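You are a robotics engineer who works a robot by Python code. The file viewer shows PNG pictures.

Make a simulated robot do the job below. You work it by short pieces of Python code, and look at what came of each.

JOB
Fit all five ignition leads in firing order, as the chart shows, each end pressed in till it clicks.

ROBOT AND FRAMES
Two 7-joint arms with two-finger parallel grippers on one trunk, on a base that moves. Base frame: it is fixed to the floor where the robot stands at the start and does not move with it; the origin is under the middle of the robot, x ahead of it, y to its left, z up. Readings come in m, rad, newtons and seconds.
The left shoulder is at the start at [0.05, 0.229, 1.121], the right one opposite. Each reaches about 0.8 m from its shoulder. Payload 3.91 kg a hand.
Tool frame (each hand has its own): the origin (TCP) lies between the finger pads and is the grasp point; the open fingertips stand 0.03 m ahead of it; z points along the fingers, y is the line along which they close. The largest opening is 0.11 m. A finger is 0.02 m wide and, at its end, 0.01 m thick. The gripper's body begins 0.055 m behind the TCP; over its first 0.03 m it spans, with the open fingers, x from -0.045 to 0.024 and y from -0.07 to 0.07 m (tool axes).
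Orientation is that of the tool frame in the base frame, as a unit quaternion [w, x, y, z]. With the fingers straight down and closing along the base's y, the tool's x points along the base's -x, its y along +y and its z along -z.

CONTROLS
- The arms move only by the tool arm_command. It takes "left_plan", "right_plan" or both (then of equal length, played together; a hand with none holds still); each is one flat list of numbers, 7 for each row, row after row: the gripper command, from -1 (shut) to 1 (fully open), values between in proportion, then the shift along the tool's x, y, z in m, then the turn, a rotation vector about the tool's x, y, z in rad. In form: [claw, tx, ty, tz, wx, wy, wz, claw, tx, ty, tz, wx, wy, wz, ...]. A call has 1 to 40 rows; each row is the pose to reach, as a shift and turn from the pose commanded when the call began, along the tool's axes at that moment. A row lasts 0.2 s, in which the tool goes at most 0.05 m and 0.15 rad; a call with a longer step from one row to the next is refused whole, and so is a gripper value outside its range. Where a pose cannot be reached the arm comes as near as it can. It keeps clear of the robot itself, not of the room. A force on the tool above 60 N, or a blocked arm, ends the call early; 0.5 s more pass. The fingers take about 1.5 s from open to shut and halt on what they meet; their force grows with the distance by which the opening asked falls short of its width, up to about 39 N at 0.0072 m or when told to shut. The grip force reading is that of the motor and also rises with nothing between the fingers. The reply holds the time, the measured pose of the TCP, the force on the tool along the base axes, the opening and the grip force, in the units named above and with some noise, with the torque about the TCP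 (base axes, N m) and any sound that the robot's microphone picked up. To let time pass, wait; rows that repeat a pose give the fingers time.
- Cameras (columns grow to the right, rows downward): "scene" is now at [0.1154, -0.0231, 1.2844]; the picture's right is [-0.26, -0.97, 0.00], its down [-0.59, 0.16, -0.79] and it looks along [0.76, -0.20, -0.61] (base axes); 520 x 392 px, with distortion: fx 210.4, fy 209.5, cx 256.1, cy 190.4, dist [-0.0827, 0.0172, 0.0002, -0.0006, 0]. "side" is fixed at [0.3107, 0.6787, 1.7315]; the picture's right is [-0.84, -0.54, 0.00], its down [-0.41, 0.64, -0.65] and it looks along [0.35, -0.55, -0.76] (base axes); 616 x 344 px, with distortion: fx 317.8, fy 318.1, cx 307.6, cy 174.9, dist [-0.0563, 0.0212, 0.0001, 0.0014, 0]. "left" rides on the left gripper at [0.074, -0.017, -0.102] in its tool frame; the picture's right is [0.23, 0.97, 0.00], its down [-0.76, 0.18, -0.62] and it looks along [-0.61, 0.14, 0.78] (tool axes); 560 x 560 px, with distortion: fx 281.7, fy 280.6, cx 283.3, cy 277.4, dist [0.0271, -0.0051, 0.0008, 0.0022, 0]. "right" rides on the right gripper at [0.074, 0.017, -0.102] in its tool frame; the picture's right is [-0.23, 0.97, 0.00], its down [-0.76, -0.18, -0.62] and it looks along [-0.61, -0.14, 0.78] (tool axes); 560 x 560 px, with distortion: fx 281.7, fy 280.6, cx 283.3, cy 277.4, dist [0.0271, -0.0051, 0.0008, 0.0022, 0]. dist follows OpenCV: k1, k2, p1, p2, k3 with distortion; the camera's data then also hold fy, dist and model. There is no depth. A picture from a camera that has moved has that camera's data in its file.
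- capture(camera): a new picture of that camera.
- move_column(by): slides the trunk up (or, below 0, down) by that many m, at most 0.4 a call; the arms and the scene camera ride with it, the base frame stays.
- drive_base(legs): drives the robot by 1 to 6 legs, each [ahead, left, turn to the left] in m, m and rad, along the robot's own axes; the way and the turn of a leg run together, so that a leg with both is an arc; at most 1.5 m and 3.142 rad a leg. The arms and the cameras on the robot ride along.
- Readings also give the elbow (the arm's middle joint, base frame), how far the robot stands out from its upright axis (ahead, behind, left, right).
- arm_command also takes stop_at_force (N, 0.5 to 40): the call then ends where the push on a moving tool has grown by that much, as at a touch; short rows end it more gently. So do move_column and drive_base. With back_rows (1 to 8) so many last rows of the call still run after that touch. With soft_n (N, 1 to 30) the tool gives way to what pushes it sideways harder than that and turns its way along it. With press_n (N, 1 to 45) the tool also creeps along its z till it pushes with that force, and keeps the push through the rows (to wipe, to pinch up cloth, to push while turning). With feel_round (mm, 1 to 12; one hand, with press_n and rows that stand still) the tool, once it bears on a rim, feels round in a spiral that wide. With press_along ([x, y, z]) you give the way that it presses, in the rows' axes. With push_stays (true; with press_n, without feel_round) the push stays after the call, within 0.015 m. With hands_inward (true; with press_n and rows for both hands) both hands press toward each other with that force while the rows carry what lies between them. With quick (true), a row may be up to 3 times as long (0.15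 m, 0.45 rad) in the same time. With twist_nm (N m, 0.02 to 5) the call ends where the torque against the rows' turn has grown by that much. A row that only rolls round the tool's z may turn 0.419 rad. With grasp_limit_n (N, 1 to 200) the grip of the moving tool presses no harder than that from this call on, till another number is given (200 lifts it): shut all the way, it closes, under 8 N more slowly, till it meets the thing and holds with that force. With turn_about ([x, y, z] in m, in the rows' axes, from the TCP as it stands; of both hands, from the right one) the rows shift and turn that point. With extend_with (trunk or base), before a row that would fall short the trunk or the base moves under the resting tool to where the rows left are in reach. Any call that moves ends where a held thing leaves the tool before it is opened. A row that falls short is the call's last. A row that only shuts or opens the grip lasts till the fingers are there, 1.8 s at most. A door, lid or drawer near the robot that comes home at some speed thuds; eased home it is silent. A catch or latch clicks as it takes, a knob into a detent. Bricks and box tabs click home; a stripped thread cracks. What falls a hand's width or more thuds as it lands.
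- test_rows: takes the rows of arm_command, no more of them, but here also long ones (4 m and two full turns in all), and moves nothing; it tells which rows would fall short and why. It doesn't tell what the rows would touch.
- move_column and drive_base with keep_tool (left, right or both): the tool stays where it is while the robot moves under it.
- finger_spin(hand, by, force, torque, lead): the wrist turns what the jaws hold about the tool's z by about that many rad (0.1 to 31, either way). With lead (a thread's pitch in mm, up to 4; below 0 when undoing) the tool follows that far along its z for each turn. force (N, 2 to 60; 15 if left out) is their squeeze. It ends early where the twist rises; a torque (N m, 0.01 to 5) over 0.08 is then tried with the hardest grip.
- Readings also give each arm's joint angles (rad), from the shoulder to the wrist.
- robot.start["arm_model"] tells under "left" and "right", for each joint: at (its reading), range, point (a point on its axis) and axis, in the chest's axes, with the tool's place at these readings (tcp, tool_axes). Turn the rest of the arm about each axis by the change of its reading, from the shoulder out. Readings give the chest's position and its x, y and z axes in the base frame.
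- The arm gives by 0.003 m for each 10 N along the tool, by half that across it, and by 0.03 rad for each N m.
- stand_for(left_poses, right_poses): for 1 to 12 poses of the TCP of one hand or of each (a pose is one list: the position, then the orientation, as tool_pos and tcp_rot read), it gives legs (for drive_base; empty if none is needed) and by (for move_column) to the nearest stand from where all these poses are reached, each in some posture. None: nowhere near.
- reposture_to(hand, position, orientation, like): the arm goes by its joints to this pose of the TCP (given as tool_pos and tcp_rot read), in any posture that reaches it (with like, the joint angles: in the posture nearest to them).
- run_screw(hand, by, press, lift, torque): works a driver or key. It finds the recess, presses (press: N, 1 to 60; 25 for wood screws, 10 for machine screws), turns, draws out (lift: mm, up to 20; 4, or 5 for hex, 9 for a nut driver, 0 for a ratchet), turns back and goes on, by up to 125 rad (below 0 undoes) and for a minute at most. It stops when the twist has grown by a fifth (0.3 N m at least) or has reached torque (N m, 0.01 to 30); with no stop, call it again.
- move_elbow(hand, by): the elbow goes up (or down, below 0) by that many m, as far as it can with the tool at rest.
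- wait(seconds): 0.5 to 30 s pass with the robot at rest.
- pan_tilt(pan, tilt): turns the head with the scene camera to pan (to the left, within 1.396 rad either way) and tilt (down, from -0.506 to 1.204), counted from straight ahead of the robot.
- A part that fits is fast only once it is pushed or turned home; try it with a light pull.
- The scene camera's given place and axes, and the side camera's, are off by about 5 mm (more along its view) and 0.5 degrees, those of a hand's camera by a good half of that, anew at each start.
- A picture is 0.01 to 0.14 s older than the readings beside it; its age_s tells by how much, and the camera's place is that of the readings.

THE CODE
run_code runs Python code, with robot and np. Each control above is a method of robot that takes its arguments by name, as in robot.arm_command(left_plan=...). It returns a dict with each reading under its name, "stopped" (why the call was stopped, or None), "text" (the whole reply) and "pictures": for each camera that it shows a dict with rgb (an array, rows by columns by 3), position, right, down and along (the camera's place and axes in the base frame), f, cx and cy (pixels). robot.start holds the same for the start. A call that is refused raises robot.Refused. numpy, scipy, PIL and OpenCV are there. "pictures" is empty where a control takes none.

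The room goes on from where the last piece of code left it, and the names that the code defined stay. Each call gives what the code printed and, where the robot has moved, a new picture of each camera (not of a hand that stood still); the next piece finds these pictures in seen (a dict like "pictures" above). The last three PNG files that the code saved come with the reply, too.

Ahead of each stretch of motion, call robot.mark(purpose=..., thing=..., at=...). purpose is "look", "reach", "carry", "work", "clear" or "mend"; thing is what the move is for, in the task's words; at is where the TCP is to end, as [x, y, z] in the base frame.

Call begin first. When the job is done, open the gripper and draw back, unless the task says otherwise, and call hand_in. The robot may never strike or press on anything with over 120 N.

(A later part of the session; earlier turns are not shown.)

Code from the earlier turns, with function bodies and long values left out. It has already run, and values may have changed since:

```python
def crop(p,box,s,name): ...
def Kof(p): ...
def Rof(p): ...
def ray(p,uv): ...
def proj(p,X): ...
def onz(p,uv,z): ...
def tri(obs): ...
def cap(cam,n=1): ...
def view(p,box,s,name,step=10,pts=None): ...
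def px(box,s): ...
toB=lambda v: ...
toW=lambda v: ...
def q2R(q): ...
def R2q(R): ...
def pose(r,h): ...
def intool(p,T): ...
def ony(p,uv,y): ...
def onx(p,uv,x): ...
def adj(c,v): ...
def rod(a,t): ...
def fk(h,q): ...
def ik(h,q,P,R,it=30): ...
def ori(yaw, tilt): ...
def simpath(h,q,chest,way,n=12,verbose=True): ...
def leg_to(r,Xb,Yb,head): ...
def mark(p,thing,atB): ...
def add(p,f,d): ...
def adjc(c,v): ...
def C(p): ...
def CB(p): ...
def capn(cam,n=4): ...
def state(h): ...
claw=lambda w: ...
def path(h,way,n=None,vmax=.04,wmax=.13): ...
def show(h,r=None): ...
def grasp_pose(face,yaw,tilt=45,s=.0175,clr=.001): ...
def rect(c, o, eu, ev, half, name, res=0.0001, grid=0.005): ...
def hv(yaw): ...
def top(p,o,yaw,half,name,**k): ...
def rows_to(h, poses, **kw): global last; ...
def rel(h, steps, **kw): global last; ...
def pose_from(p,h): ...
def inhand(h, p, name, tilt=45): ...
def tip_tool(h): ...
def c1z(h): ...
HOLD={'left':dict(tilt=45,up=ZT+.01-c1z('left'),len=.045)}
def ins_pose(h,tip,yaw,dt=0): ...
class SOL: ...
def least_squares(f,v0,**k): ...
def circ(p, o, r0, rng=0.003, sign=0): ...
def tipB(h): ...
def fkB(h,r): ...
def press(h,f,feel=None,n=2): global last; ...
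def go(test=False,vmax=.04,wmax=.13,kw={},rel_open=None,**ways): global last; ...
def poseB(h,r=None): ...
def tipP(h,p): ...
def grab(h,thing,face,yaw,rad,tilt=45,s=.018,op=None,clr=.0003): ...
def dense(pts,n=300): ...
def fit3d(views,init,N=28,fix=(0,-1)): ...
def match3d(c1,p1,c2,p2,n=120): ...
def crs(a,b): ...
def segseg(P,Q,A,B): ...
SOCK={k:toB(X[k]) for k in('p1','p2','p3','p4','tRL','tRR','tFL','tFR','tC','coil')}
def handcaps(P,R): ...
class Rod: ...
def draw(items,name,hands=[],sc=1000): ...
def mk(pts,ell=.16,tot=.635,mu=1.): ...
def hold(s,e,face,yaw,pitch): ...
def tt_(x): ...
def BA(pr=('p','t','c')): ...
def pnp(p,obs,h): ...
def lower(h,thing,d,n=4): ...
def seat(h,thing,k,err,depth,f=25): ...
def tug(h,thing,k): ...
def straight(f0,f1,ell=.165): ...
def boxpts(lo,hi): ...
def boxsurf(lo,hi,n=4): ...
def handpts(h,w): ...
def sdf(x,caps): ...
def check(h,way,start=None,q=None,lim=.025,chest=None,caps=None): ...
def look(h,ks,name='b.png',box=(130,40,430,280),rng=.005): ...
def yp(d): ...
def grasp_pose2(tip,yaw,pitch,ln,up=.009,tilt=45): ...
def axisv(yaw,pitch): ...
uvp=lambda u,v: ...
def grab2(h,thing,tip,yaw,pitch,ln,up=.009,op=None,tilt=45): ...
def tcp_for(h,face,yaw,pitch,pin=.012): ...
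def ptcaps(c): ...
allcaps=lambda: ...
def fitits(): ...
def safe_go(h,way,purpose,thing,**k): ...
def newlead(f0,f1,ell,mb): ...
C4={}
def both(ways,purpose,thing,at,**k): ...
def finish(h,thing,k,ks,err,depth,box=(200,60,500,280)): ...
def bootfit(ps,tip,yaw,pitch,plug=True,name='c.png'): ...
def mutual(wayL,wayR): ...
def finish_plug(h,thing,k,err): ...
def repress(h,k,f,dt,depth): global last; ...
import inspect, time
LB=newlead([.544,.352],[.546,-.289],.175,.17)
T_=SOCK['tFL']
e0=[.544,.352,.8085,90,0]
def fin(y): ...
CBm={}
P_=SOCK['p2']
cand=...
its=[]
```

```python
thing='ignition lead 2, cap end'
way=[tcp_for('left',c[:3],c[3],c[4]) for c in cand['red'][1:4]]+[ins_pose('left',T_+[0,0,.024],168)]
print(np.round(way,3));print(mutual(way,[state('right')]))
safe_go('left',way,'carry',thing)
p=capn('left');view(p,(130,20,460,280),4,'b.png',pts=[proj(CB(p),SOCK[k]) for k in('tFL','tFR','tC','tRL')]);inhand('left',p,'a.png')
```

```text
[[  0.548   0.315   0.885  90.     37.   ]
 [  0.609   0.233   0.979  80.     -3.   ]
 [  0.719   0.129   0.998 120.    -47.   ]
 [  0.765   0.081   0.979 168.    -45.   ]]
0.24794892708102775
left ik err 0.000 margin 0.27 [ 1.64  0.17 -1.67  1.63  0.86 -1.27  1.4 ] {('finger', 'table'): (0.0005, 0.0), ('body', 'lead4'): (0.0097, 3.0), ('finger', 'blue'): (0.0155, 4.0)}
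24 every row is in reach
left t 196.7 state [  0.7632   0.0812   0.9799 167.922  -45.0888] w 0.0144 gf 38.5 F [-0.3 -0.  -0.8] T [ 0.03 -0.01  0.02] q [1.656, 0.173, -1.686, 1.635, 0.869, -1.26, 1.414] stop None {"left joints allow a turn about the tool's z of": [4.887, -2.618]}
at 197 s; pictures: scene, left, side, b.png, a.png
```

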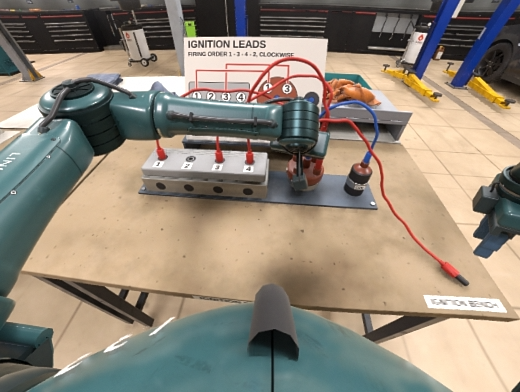

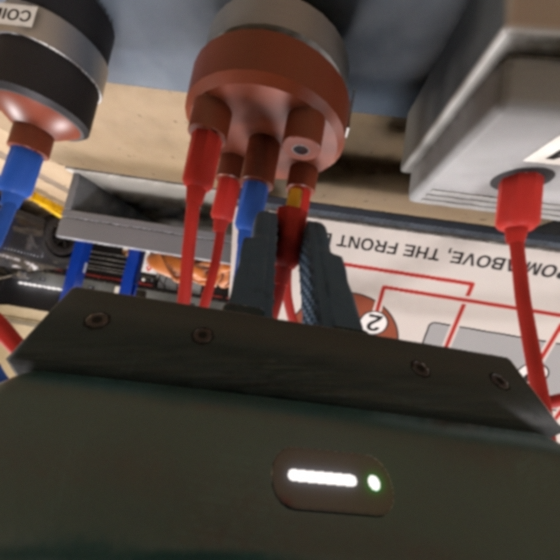

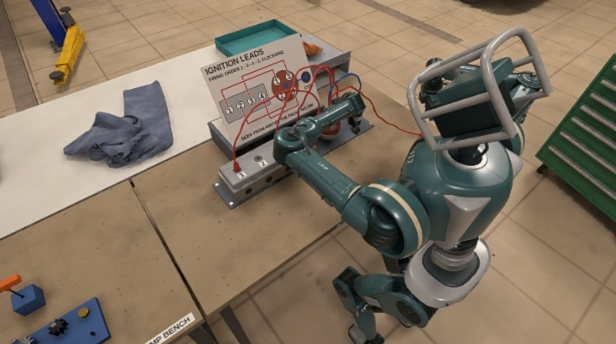

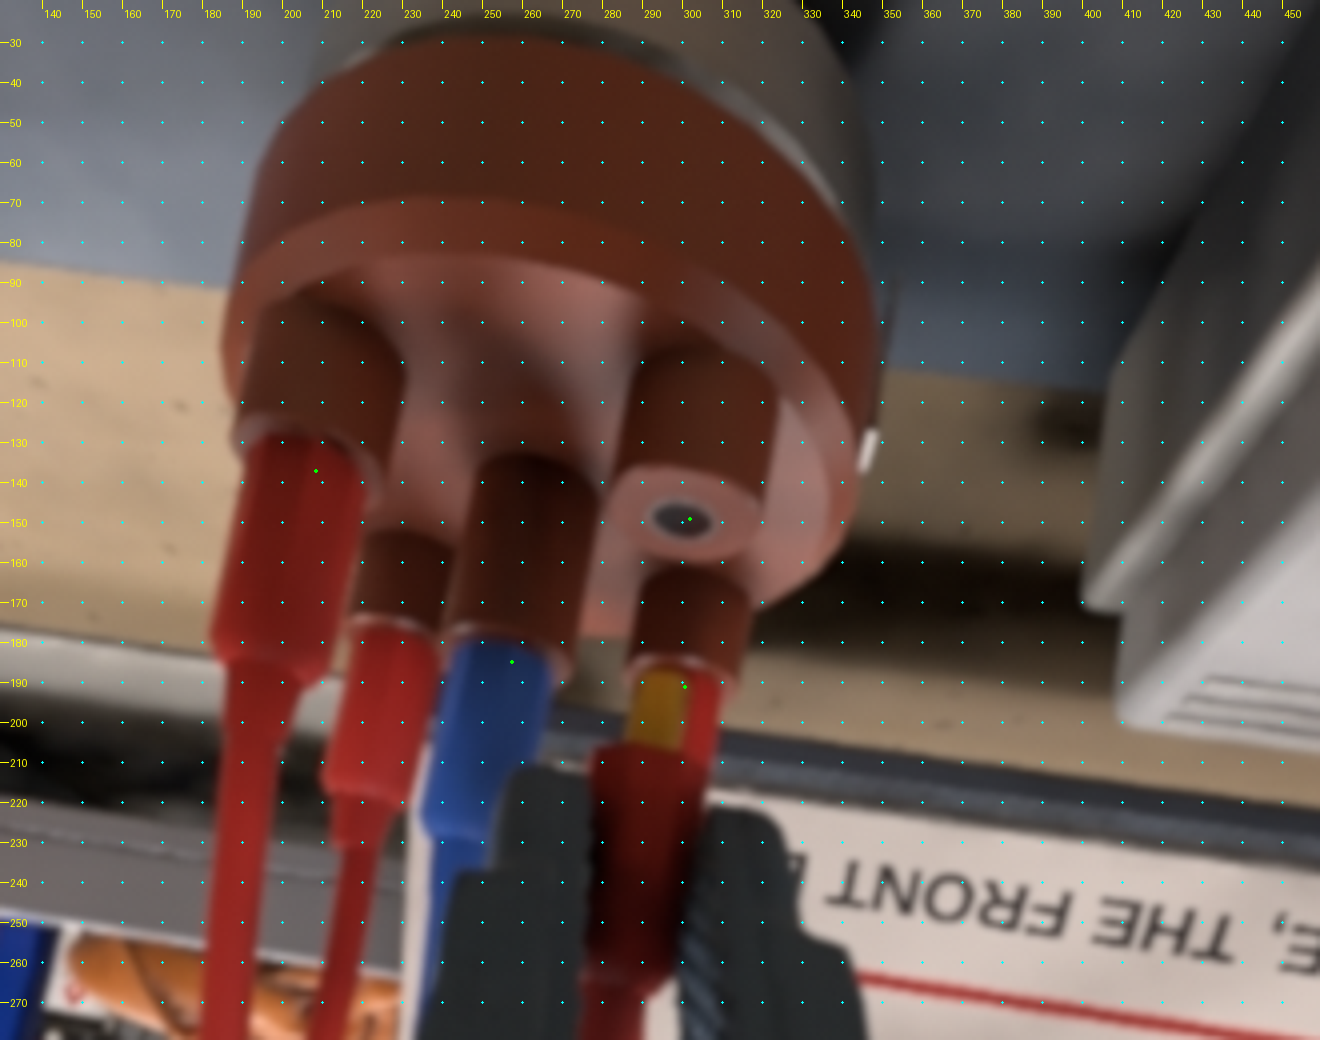

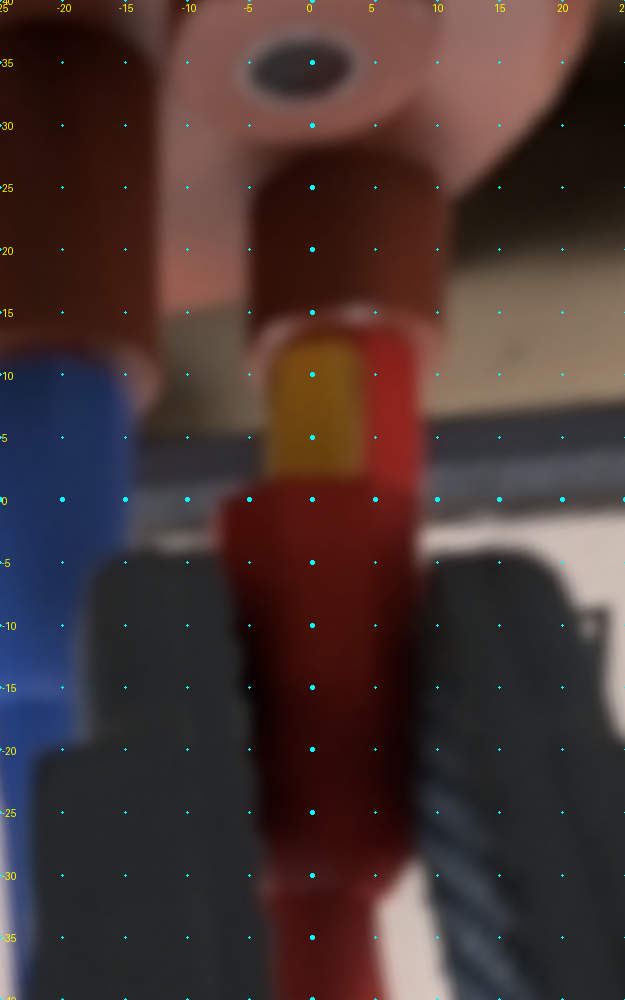

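```python
p,ob=look('left',['tFL'],rng=.004);e1=pnp(p,ob,'left')-T_;e2=tipB('left')-T_;err=.6*e1+.4*e2;print(e1,e2)
assert np.linalg.norm(ob['tFL']-[300,149.5])<1.5 and np.linalg.norm(e1-e2)<.003
finish('left',thing,'tFL',['tFL'],err,.012,box=(180,60,420,280))
```

```text
tFL [ 0.0006 -0.0009  0.    ] [300.8526 149.6942] r 3.8 sc 24
pnp [ 0.1 -0.   0.7 -0.1 -0.1  0.1  0.2  0.1]
[-0.0027  0.001   0.0248] [-0.0019  0.      0.0248]
left t 197.9 state [  0.7661   0.0801   0.9584 167.7588 -45.045 ] w 0.0144 gf 38.9 F [ 0.5  0.6 -0.4] T [ 0.03  0.01 -0.02] q [1.634, 0.166, -1.728, 1.623, 0.838, -1.223, 1.44] stop None {"left joints allow a turn about the tool's z of": [4.887, -2.618]}
tFL [ 0.0018 -0.0026  0.    ] [294.5359 184.1822] r 3.8 sc 13
pnp [ 0.2 -0.   2.  -0.3 -0.2  0.1  0.4  0.1]
[-0.      0.0009  0.0028] [ 0.0009 -0.0009  0.0034]
left t 201.9 state [  0.7633   0.0798   0.9424 167.4598 -47.3048] w 0.0144 gf 39.1 F [-4.1  2.2  3.2] T [0.08 0.09 0.  ] q [1.592, 0.169, -1.747, 1.642, 0.742, -1.215, 1.485] stop stopped in row 2 (left hand): it sank and bears again, or is held from two sides; the commanded pose is now the measured one {'left_mean force': [-1.42, 0.8, 7.98], 'right_mean force': [0.01, -0.01, 0.04], "left joints allow a turn about the tool's z of": [5.061, -2.618], 'the left tool went since the first touch': [-0.0012, 0.0007, -0.0093], 'heard': 'snap', 'stopped in row 2 (left hand)': 'it sank and bears again, or is held from two sides; the commanded pose is now the measured one'}
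tip [-0.0001 -0.0018 -0.0118]
left t 203.8 state [  0.7631   0.08     0.9427 167.342  -46.9969] w 0.0144 gf 38.6 F [-0.5 -0.3  0.3] T [0.04 0.06 0.02] q [1.59, 0.169, -1.742, 1.642, 0.747, -1.218, 1.477] stop stopped in row 7 (left hand): the force on the tool changed by as much as was asked; the commanded pose now lies on the row's line, as far along as the tool got {"left joints allow a turn about the tool's z of": [5.061, -2.618], 'stopped in row 7 (left hand)': "the force on the tool changed by as much as was asked; the commanded pose now lies on the row's line, as far along as the tool got"}
tip [-0.0006 -0.0014 -0.0116]
at 204 s; pictures: scene, left, side, b.png, a.png
```

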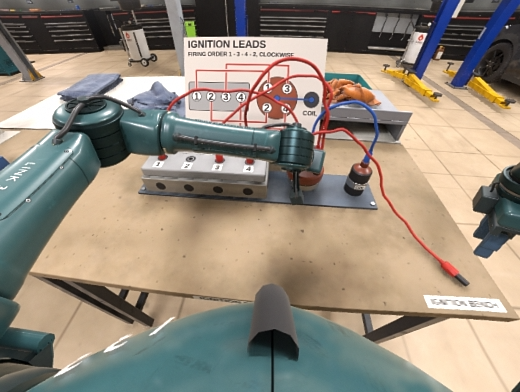

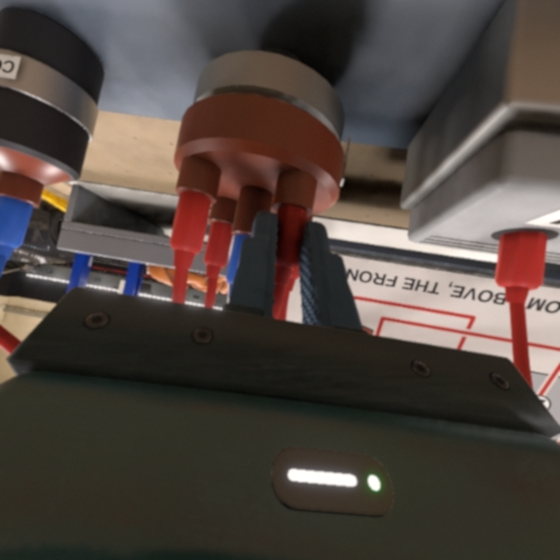

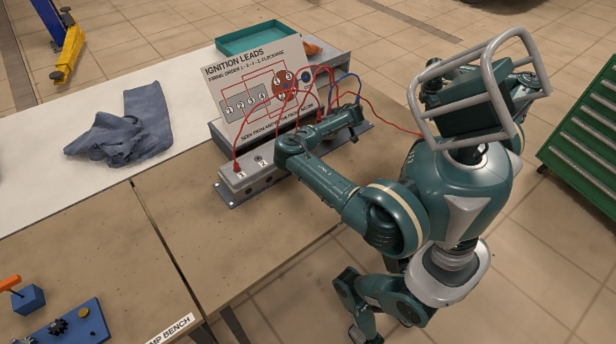

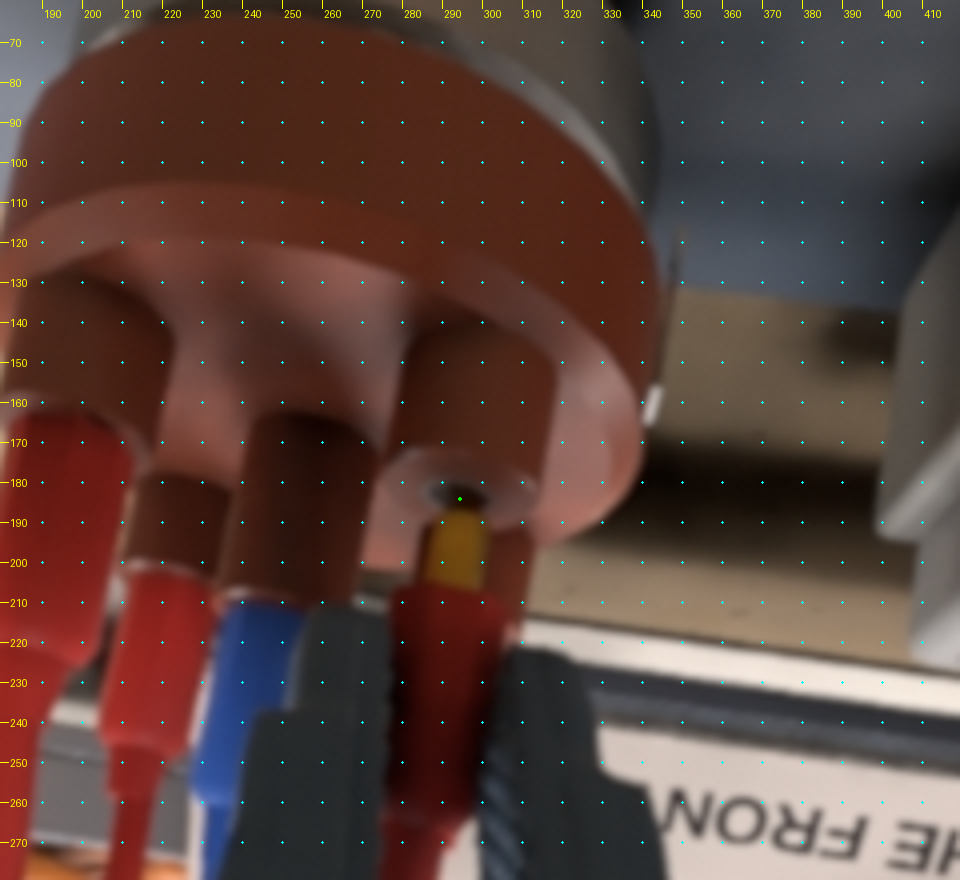

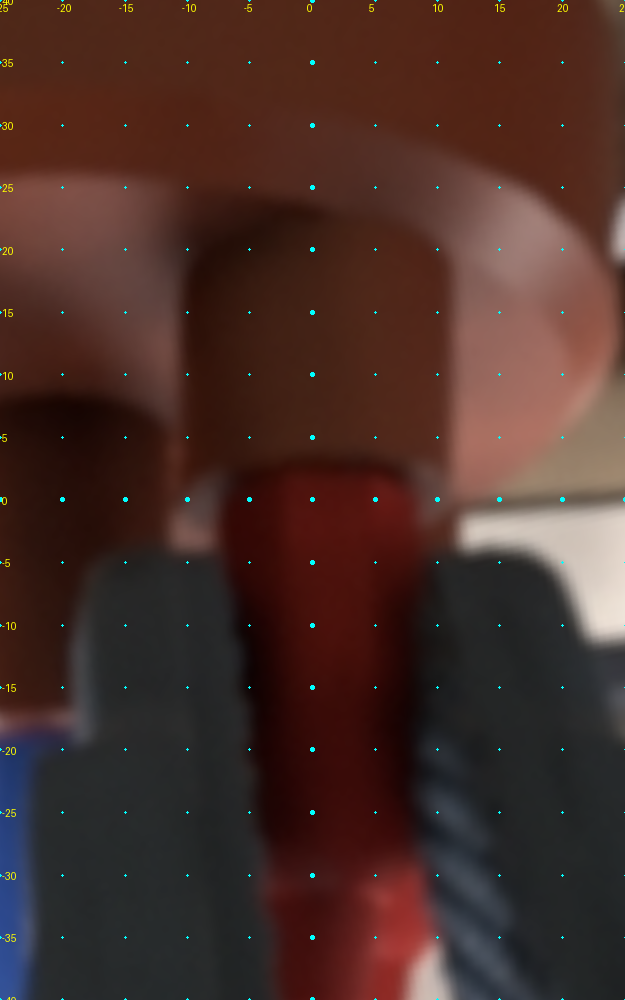

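```python
tug('left',thing,'tFL')
pr=capn('right');ps=capn('scene');pd=capn('side')
view(pr,(180,90,400,290),4,'a.png');view(ps,(410,230,490,300),10,'b.png')
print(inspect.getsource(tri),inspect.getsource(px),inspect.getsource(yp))
```

```text
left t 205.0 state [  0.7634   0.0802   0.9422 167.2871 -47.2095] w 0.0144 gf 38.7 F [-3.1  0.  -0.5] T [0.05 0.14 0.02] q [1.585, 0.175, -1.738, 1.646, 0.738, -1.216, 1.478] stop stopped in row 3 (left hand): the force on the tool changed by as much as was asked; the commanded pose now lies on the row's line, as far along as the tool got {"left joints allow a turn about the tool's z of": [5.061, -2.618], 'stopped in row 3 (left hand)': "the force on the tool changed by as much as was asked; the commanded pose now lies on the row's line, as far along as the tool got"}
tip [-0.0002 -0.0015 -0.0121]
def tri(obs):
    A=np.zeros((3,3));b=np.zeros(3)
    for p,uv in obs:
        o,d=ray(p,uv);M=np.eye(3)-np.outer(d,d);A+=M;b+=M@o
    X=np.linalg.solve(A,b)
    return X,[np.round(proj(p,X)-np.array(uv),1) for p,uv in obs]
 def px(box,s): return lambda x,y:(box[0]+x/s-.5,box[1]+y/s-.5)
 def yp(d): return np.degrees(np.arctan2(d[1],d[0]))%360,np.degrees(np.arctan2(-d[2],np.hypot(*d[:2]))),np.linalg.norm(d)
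at 205 s; pictures: scene, side, a.png, b.png
```

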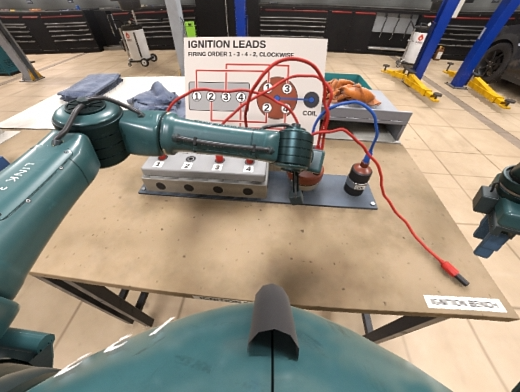

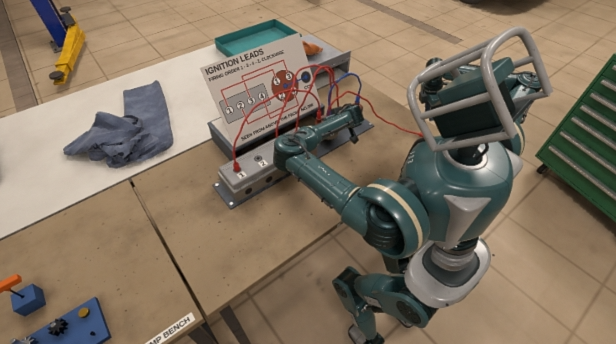

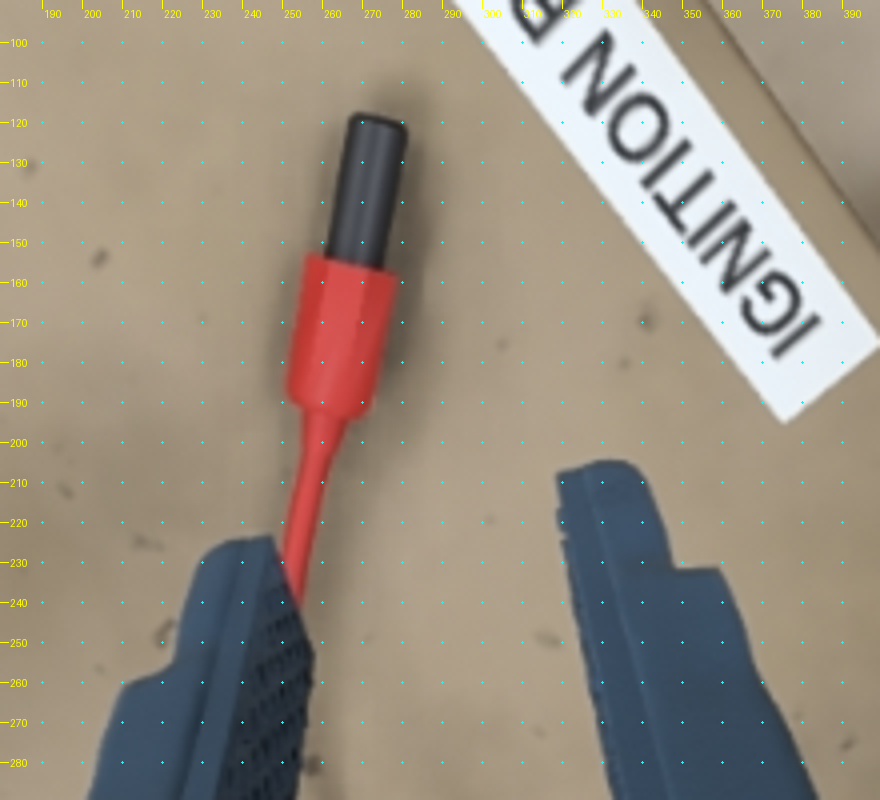

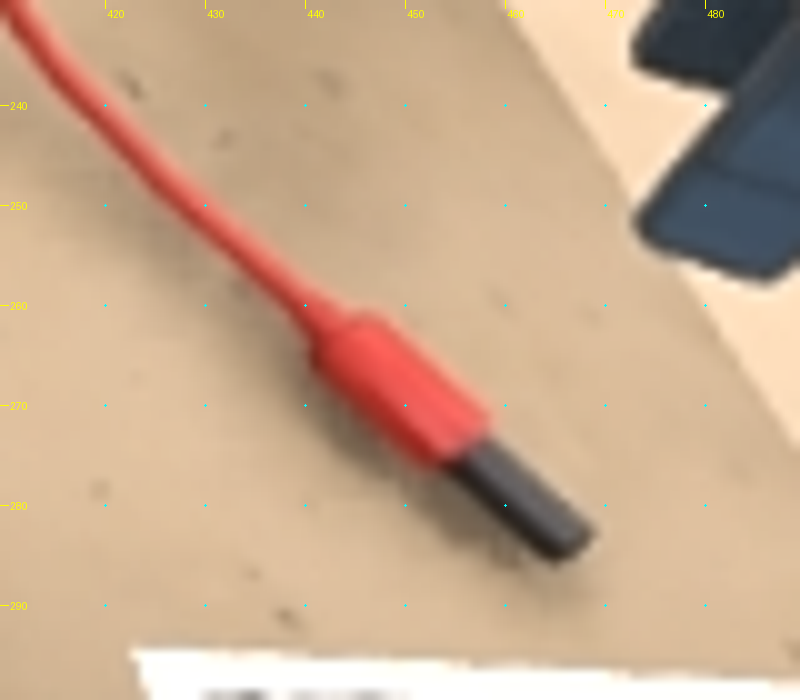

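```python
a_=px((180,90),4);b_=px((410,230),10)
tp,r1=tri([(CB(pr),a_(379,120)),(CB(ps),b_(575,547))]);fc,r2=tri([(CB(pr),a_(352,266)),(CB(ps),b_(459,438))]);bk,r3=tri([(CB(pr),a_(329,400)),(CB(ps),b_(345,338))])
print(tp,r1,fc,r2,bk,r3,yp(tp-bk))
y0,p0_,_=yp(tp-bk);print(bootfit([pr,ps],tp,y0,p0_,True))
```

```text
[ 0.5293 -0.3159  0.8079] [array([-0.2,  0.5]), array([0.2, 0.2])] [ 0.5526 -0.3     0.8101] [array([-0.4,  0.8]), array([0.2, 0.3])] [ 0.576  -0.2837  0.8108] [array([-0.4,  0.8]), array([0.2, 0.3])] (np.float64(214.58426649253002), np.float64(2.9584600458235006), np.float64(0.05684538863348566))
(array([ 0.529 , -0.3158,  0.8064]), np.float64(214.40453379012928), np.float64(4.091382774793421))
at 205 s; pictures: c.png
```

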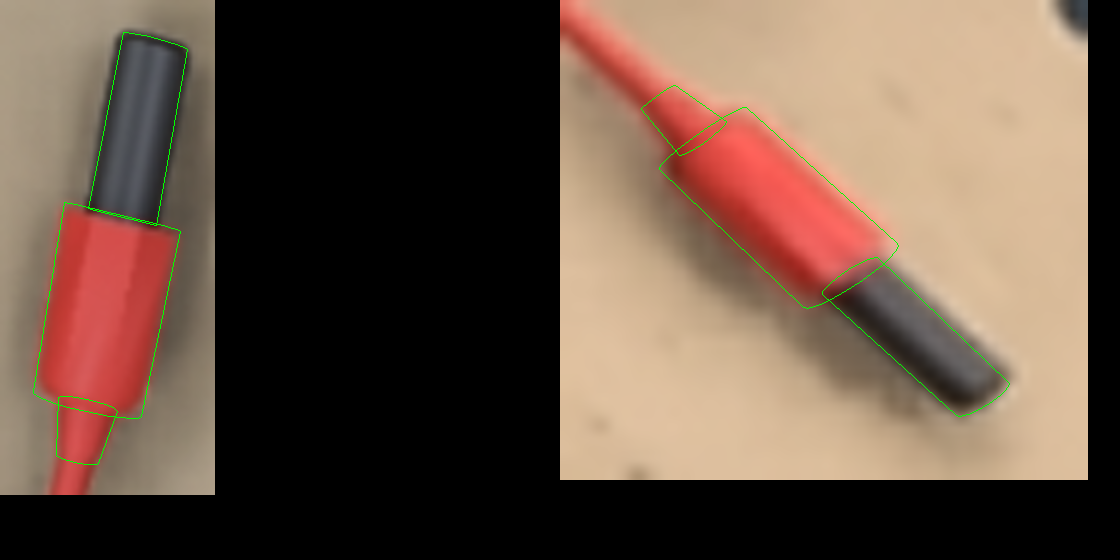

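```python
thing='ignition lead 2, plug end'
tp=np.array([.529,-.3158,.8068]);g2=grasp_pose2(tp,214.4,4.5,.046,.009);print(g2)
safe_go('right',[[*(g2+[0,0,.04,0,0]),.036]],'reach',thing)
pr2=capn('right');print(bootfit([pr2,pr,ps],tp,214.4,4.5,True));print(bootfit([pr2,pr],tp,214.4,4.5,True,'b.png'));print(bootfit([pr2],tp,214.4,4.5,True,'a.png'))
```

```text
[  0.5772  -0.2828   0.8307 214.4     40.5   ]
right ik err 0.000 margin 0.17 [ 1.76  1.04 -2.17  1.66  1.62 -1.84 -0.02] {}
7 every row is in reach
right t 206.6 state [  0.5778  -0.2829   0.8708 214.4351  40.4666] w 0.0349 gf 0.0 F [-0.2 -0.2 -0.5] T [ 0.02  0.02 -0.01] q [1.696, 1.058, -2.077, 1.662, 1.59, -1.876, -0.017] stop None {"right joints allow a turn about the tool's z of": [2.967, -2.967]}
(array([ 0.5293, -0.3162,  0.8076]), np.float64(214.1583240296656), np.float64(2.6571799752614687))
(array([ 0.5293, -0.316 ,  0.8091]), np.float64(214.07343737491613), np.float64(2.160580577641132))
(array([ 0.5298, -0.3161,  0.8103]), np.float64(214.1493150248674), np.float64(1.9905944447230215))
at 207 s; pictures: scene, right, side, c.png, b.png, a.png
```

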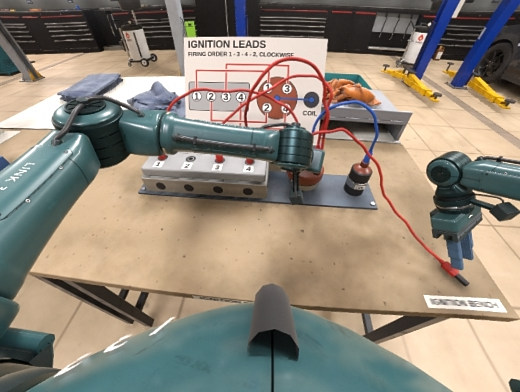

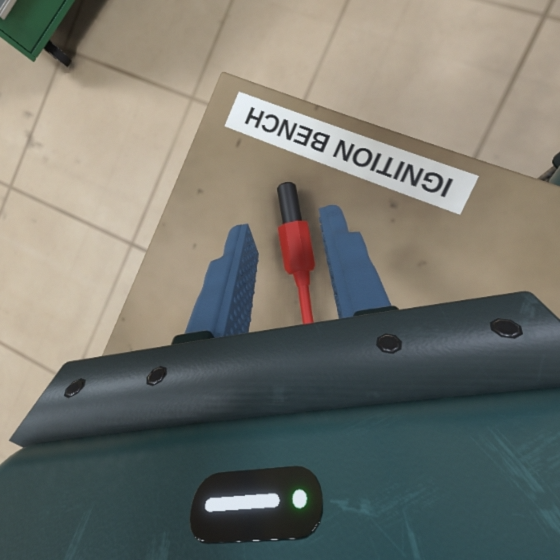

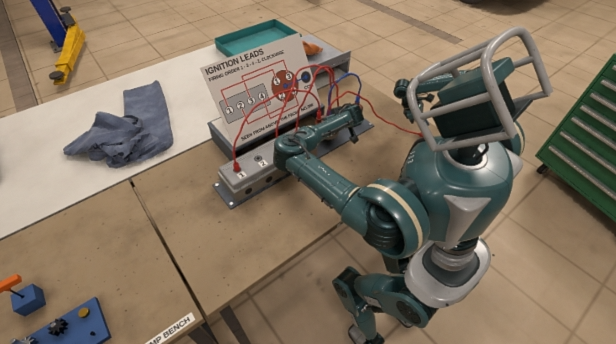

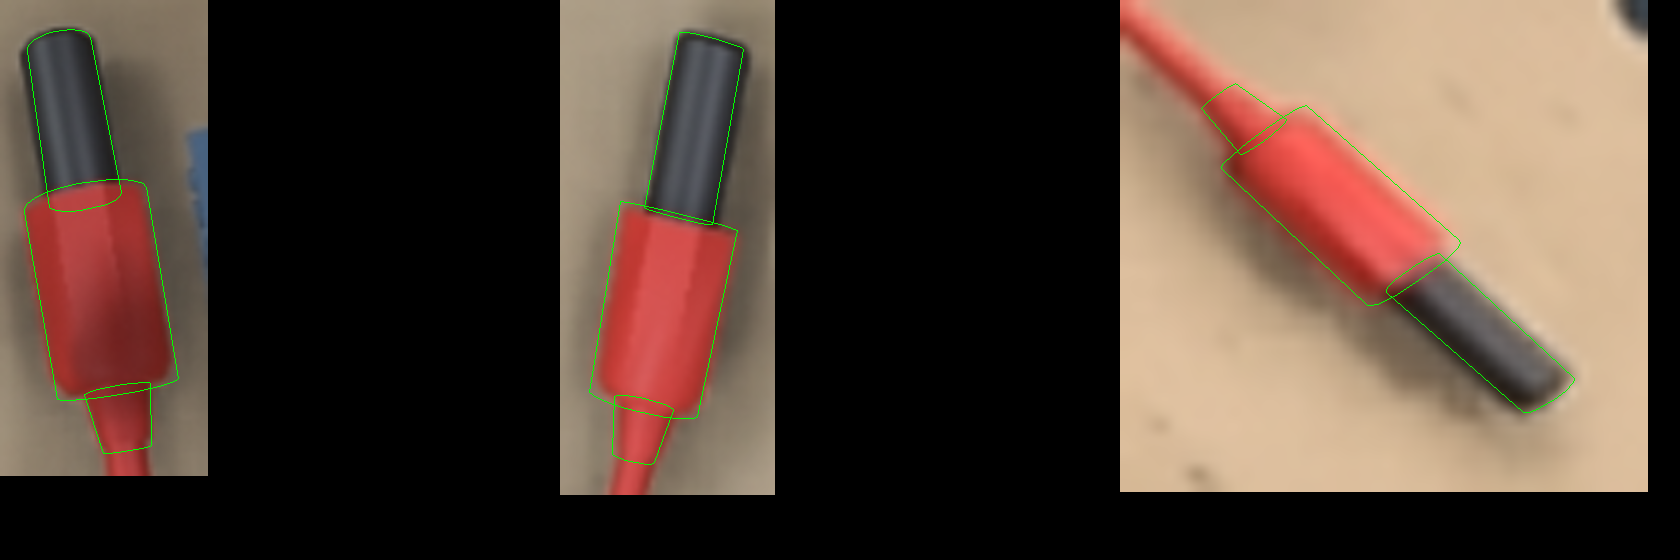

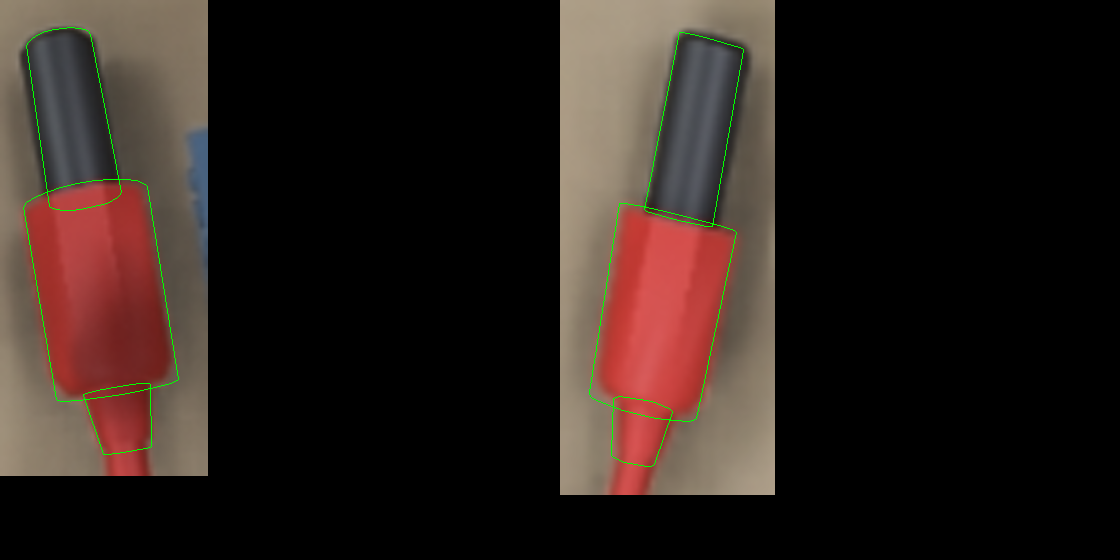

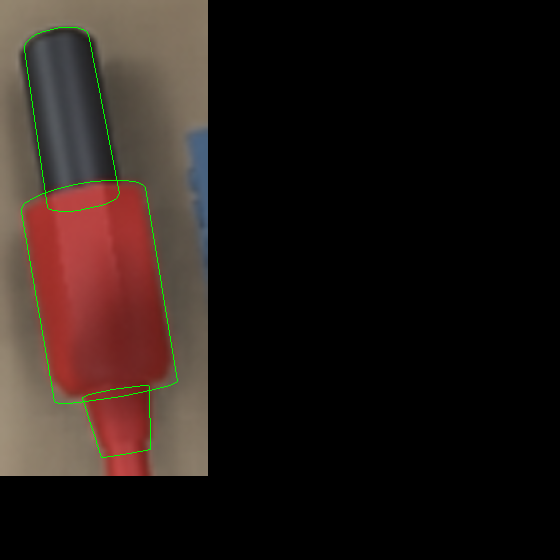

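```python
grab('right',thing,[.5515,-.301],214.1,.01,43.5,.019,.036,clr=.0008)
HOLD['right']['tilt']=45
p=capn('right');inhand('right',p,'a.png');print(bootfit([p],[.5293,-.316,.809],214.1,2,True,'b.png'),tipB('right'))
```

```text
right t 209.2 state [  0.5783  -0.2834   0.8289 214.1416  43.5178] w 0.0349 gf 0.0 F [-0.5  0.2 -0.8] T [0.01 0.   0.01] q [1.623, 0.977, -2.142, 1.578, 1.588, -1.803, -0.007] stop None {"right joints allow a turn about the tool's z of": [2.967, -2.967]}
right t 209.9 state [  0.5785  -0.2823   0.8284 214.1228  43.8081] w 0.0182 gf 38.9 F [-1.9  2.1  2.5] T [ 0.02  0.11 -0.05] q [1.62, 0.97, -2.14, 1.569, 1.595, -1.806, -0.01] stop None {'left_mean force': [-4.03, 1.21, -0.87], 'right_mean force': [-0.52, 1.58, 2.39], "right joints allow a turn about the tool's z of": [2.967, -2.967]}
{'tilt': 43.5, 'up': np.float64(0.009643863403053787), 'len': 0.045, 'y': 0}
(array([ 0.5293, -0.3143,  0.8236]), np.float64(211.26370867469572), np.float64(-19.884127498567334)) [ 0.5299 -0.3152  0.8086]
at 210 s; pictures: scene, right, side, a.png, b.png
```

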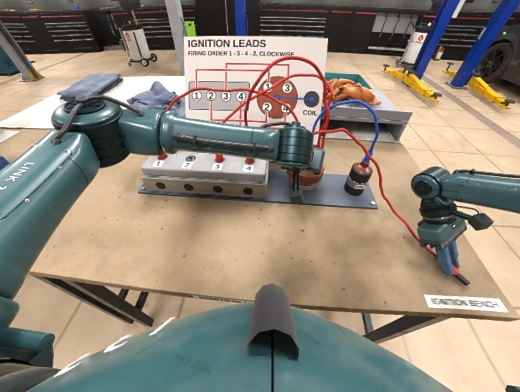

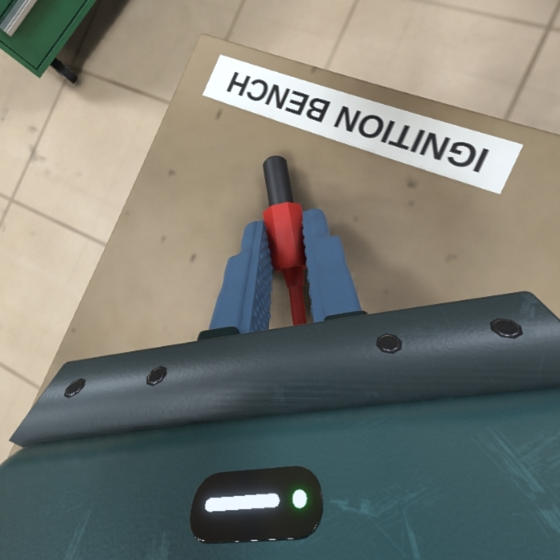

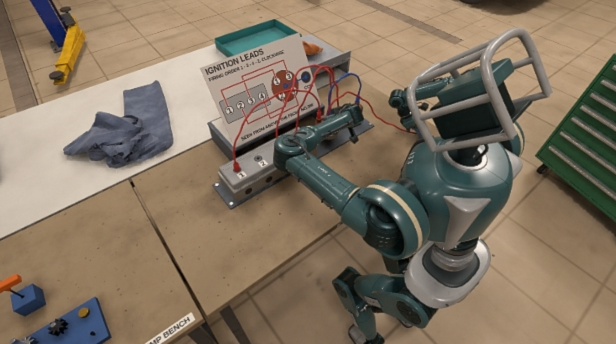

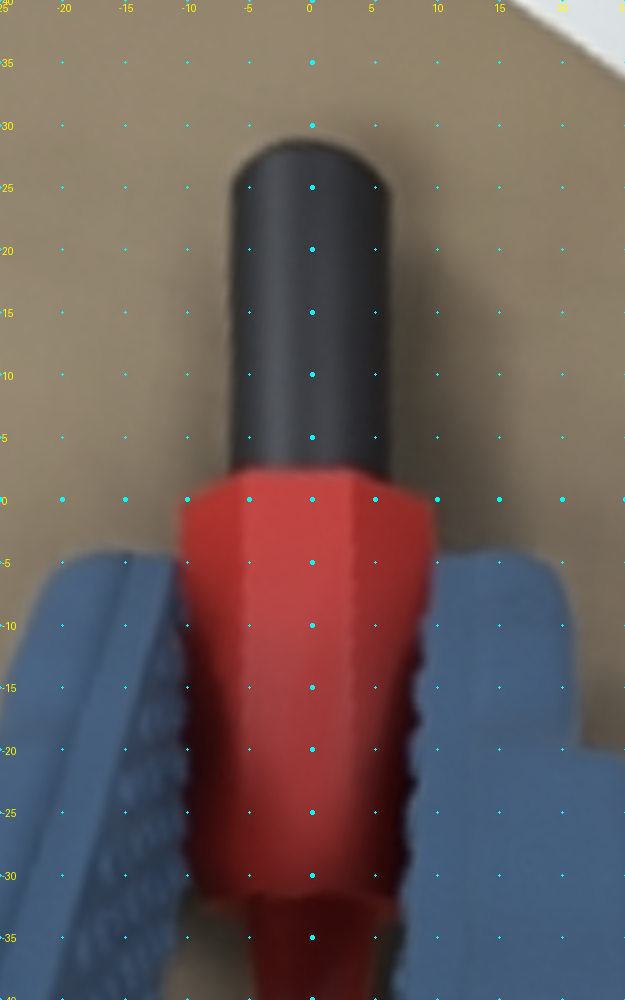

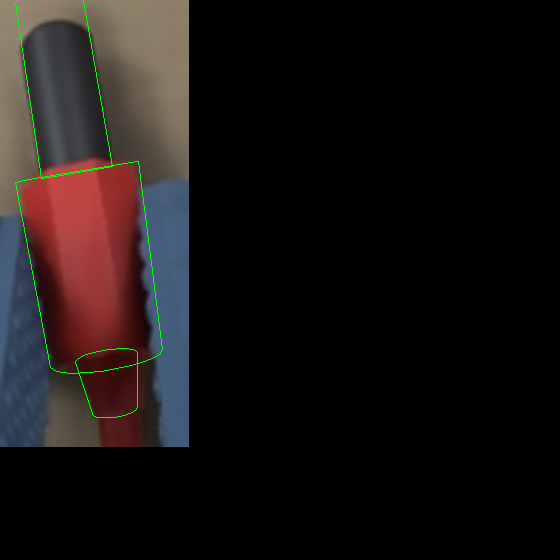

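```python
HOLD['right'].update(len=.0455,y=-.0002)
a0=CBm['green'].copy();e=a0.end(1);a0.move(1,[e,[.5515,-.301,.8095,214,2]],allcaps())
C2={};WR={}
for k,yw in(('blue',206),('green',212)):
    a=a0.copy();w=[[.5515,-.301,.8095,214,2],[.558,-.285,.865,213,14],[.60,-.07,.93,205,58],[.655,.18,.945,203,84],[.745,.345,.955,yw,90],[P_[0],P_[1],P_[2]+.051,yw,90],[*P_,yw,90]]
    a.move(1,w,allcaps());C2[k]=a;print(k,np.degrees(a.Th))
    wR=[tcp_for('right',c[:3],c[3],c[4],.027) for c in w[1:5]]+[ins_pose('right',P_+[0,0,.024],yw,1.5)];WR[k]=wR
    full=wR+[ins_pose('right',P_-[0,0,.03],yw,0)];check('right',full);go(right=full,test=True)
draw(fitits()+[(x,k,1) for k,a in C2.items() for x in a.tr]+[(a.x,k,5) for k,a in C2.items()],'a.png')
wL=[[.73,.088,.962,167,-46,.024],[.665,.17,.975,163,-38,.03],[.58,.42,.99,152,-14,.05],[.52,.60,1.0,145,0,.07]]
check('left',wL,start=[*state('left'),.024]);print(mutual(wL,WR['blue']),np.round(WR['blue'],3))
go(left=wL,right=WR['blue'],test=True)
```

```text
blue -182.53295600848887
right ik err 0.000 margin 0.00 [ 1.5  -0.39 -1.7   0.82  0.95 -0.93  1.01] {('finger', 'table'): (0.0004, 0.0), ('body', 'lead3'): (0.0152, 6.0), ('finger', 'cover'): (0.003, 6.0)}
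24 rows right hand would fall short: row 13, 14, 15, 16, 17, 18, 19, 20, 21, 22, 23, 24 (row 13: the arm would meet the other arm; short by 0.041 m and 0.07 rad; the last pose is in reach with the trunk moved by 0.05 m; with extend_with the robot looks for a place from which the rows are in reach)
green -180.68366322834584
right ik err 0.000 margin 0.05 [ 1.5  -0.34 -1.69  0.86  1.   -0.87  0.89] {('finger', 'table'): (0.0004, 0.0), ('body', 'lead1'): (0.0223, 5.0), ('body', 'lead3'): (0.0096, 6.0), ('finger', 'cover'): (0.003, 6.0)}
24 rows right hand would fall short: row 13, 14, 15, 16, 17, 18, 19, 20, 21, 22, 23, 24 (row 13: the arm would meet the other arm; short by 0.041 m and 0.07 rad; the last pose is in reach with the trunk moved by -0.1 m; with extend_with the robot looks for a place from which the rows are in reach)
left ik err 0.000 margin 0.17 [ 1.76  1.73 -1.49  2.06  1.67 -1.82 -0.27] {('finger', 'tFL'): (0.0057, 0.0), ('finger', 'tFR'): (0.0232, 0.0), ('finger', 'tC'): (0.0167, 0.0), ('finger', 'blue'): (0.0161, 0.0), ('finger', 'lead4'): (0.0198, 0.0)}
0.1272035002169459 [[  0.581  -0.27    0.891 213.     31.   ]
 [  0.601  -0.069   0.968 205.    -13.   ]
 [  0.641   0.174   0.979 203.    -39.   ]
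 [  0.728   0.337   0.988 206.    -45.   ]
 [  0.795   0.378   0.981 206.    -43.5  ]]
23 rows every row is in reach
at 210 s; pictures: scene, side, a.png
```

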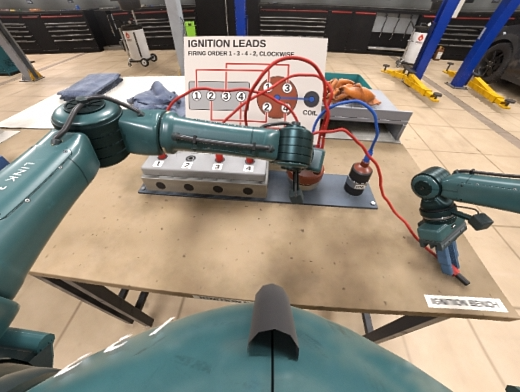

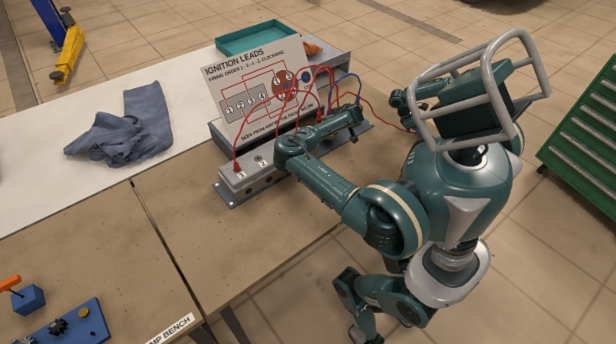

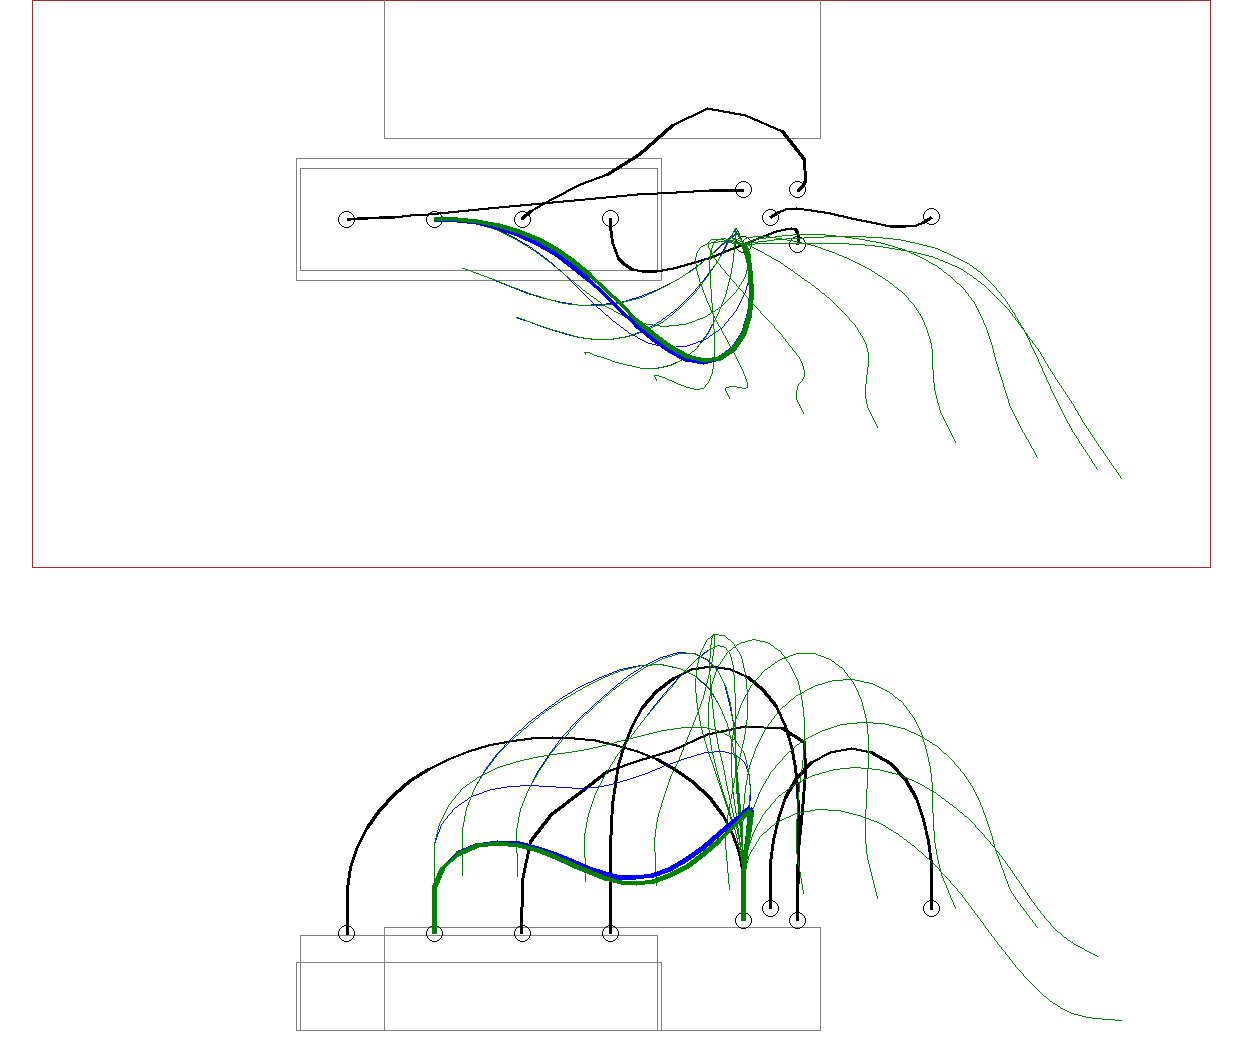

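```python
yw=211;wR=WR['green'][:3]+[np.r_[WR['green'][3][:3],209,-45],ins_pose('right',P_+[0,0,.024],yw,1.5)]
go(left=wL,right=wR+[ins_pose('right',P_-[0,0,.032],yw,1.5)],test=True);print(mutual(wL,wR))
mark('clear','ignition lead 2, cap end',wL[-1][:3]);rel('left',[[0,0,0,.026]])
wL[0][5]=.026
both(dict(left=wL,right=wR),'carry',thing,wR[-1][:3])
p=capn('right');view(p,(130,20,460,280),4,'b.png',pts=[proj(CB(p),SOCK[k]) for k in('p2','p1','p3')]);inhand('right',p,'a.png')
```

```text
24 rows every row is in reach
0.1283101135519814
left t 210.9 state [  0.7636   0.0808   0.9433 167.065  -47.0101] w 0.0264 gf 0.1 F [-0.3 -0.1  0.1] T [-0.02 -0.01 -0.01] q [1.588, 0.176, -1.733, 1.646, 0.749, -1.215, 1.47] stop None {'left_mean force': [-0.55, -0.5, -0.72], 'right_mean force': [-1.17, 2.33, 2.87], "left joints allow a turn about the tool's z of": [5.061, -2.618]}
23 every row is in reach
left t 216.0 state [  0.5173   0.596    0.9983 145.26    -0.2412] w 0.0702 gf 0.0 F [-0.8 -0.5  0.1] T [0.   0.   0.02] q [1.798, 1.74, -1.527, 2.087, 1.663, -1.815, -0.251] stop None {"left joints allow a turn about the tool's z of": [2.618, -3.142], "right joints allow a turn about the tool's z of": [2.269, -3.84]}
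right t 216.0 state [  0.7949   0.3761   0.9827 210.9543 -43.6746] w 0.0182 gf 38.8 F [-0.2  0.  -0.8] T [ 0.02 -0.02 -0.04] q [1.632, -0.353, -1.672, 0.85, 1.147, -0.948, 0.85] stop None {"left joints allow a turn about the tool's z of": [2.618, -3.142], "right joints allow a turn about the tool's z of": [2.269, -3.84]}
at 216 s; pictures: scene, right, left, side, b.png, a.png
```

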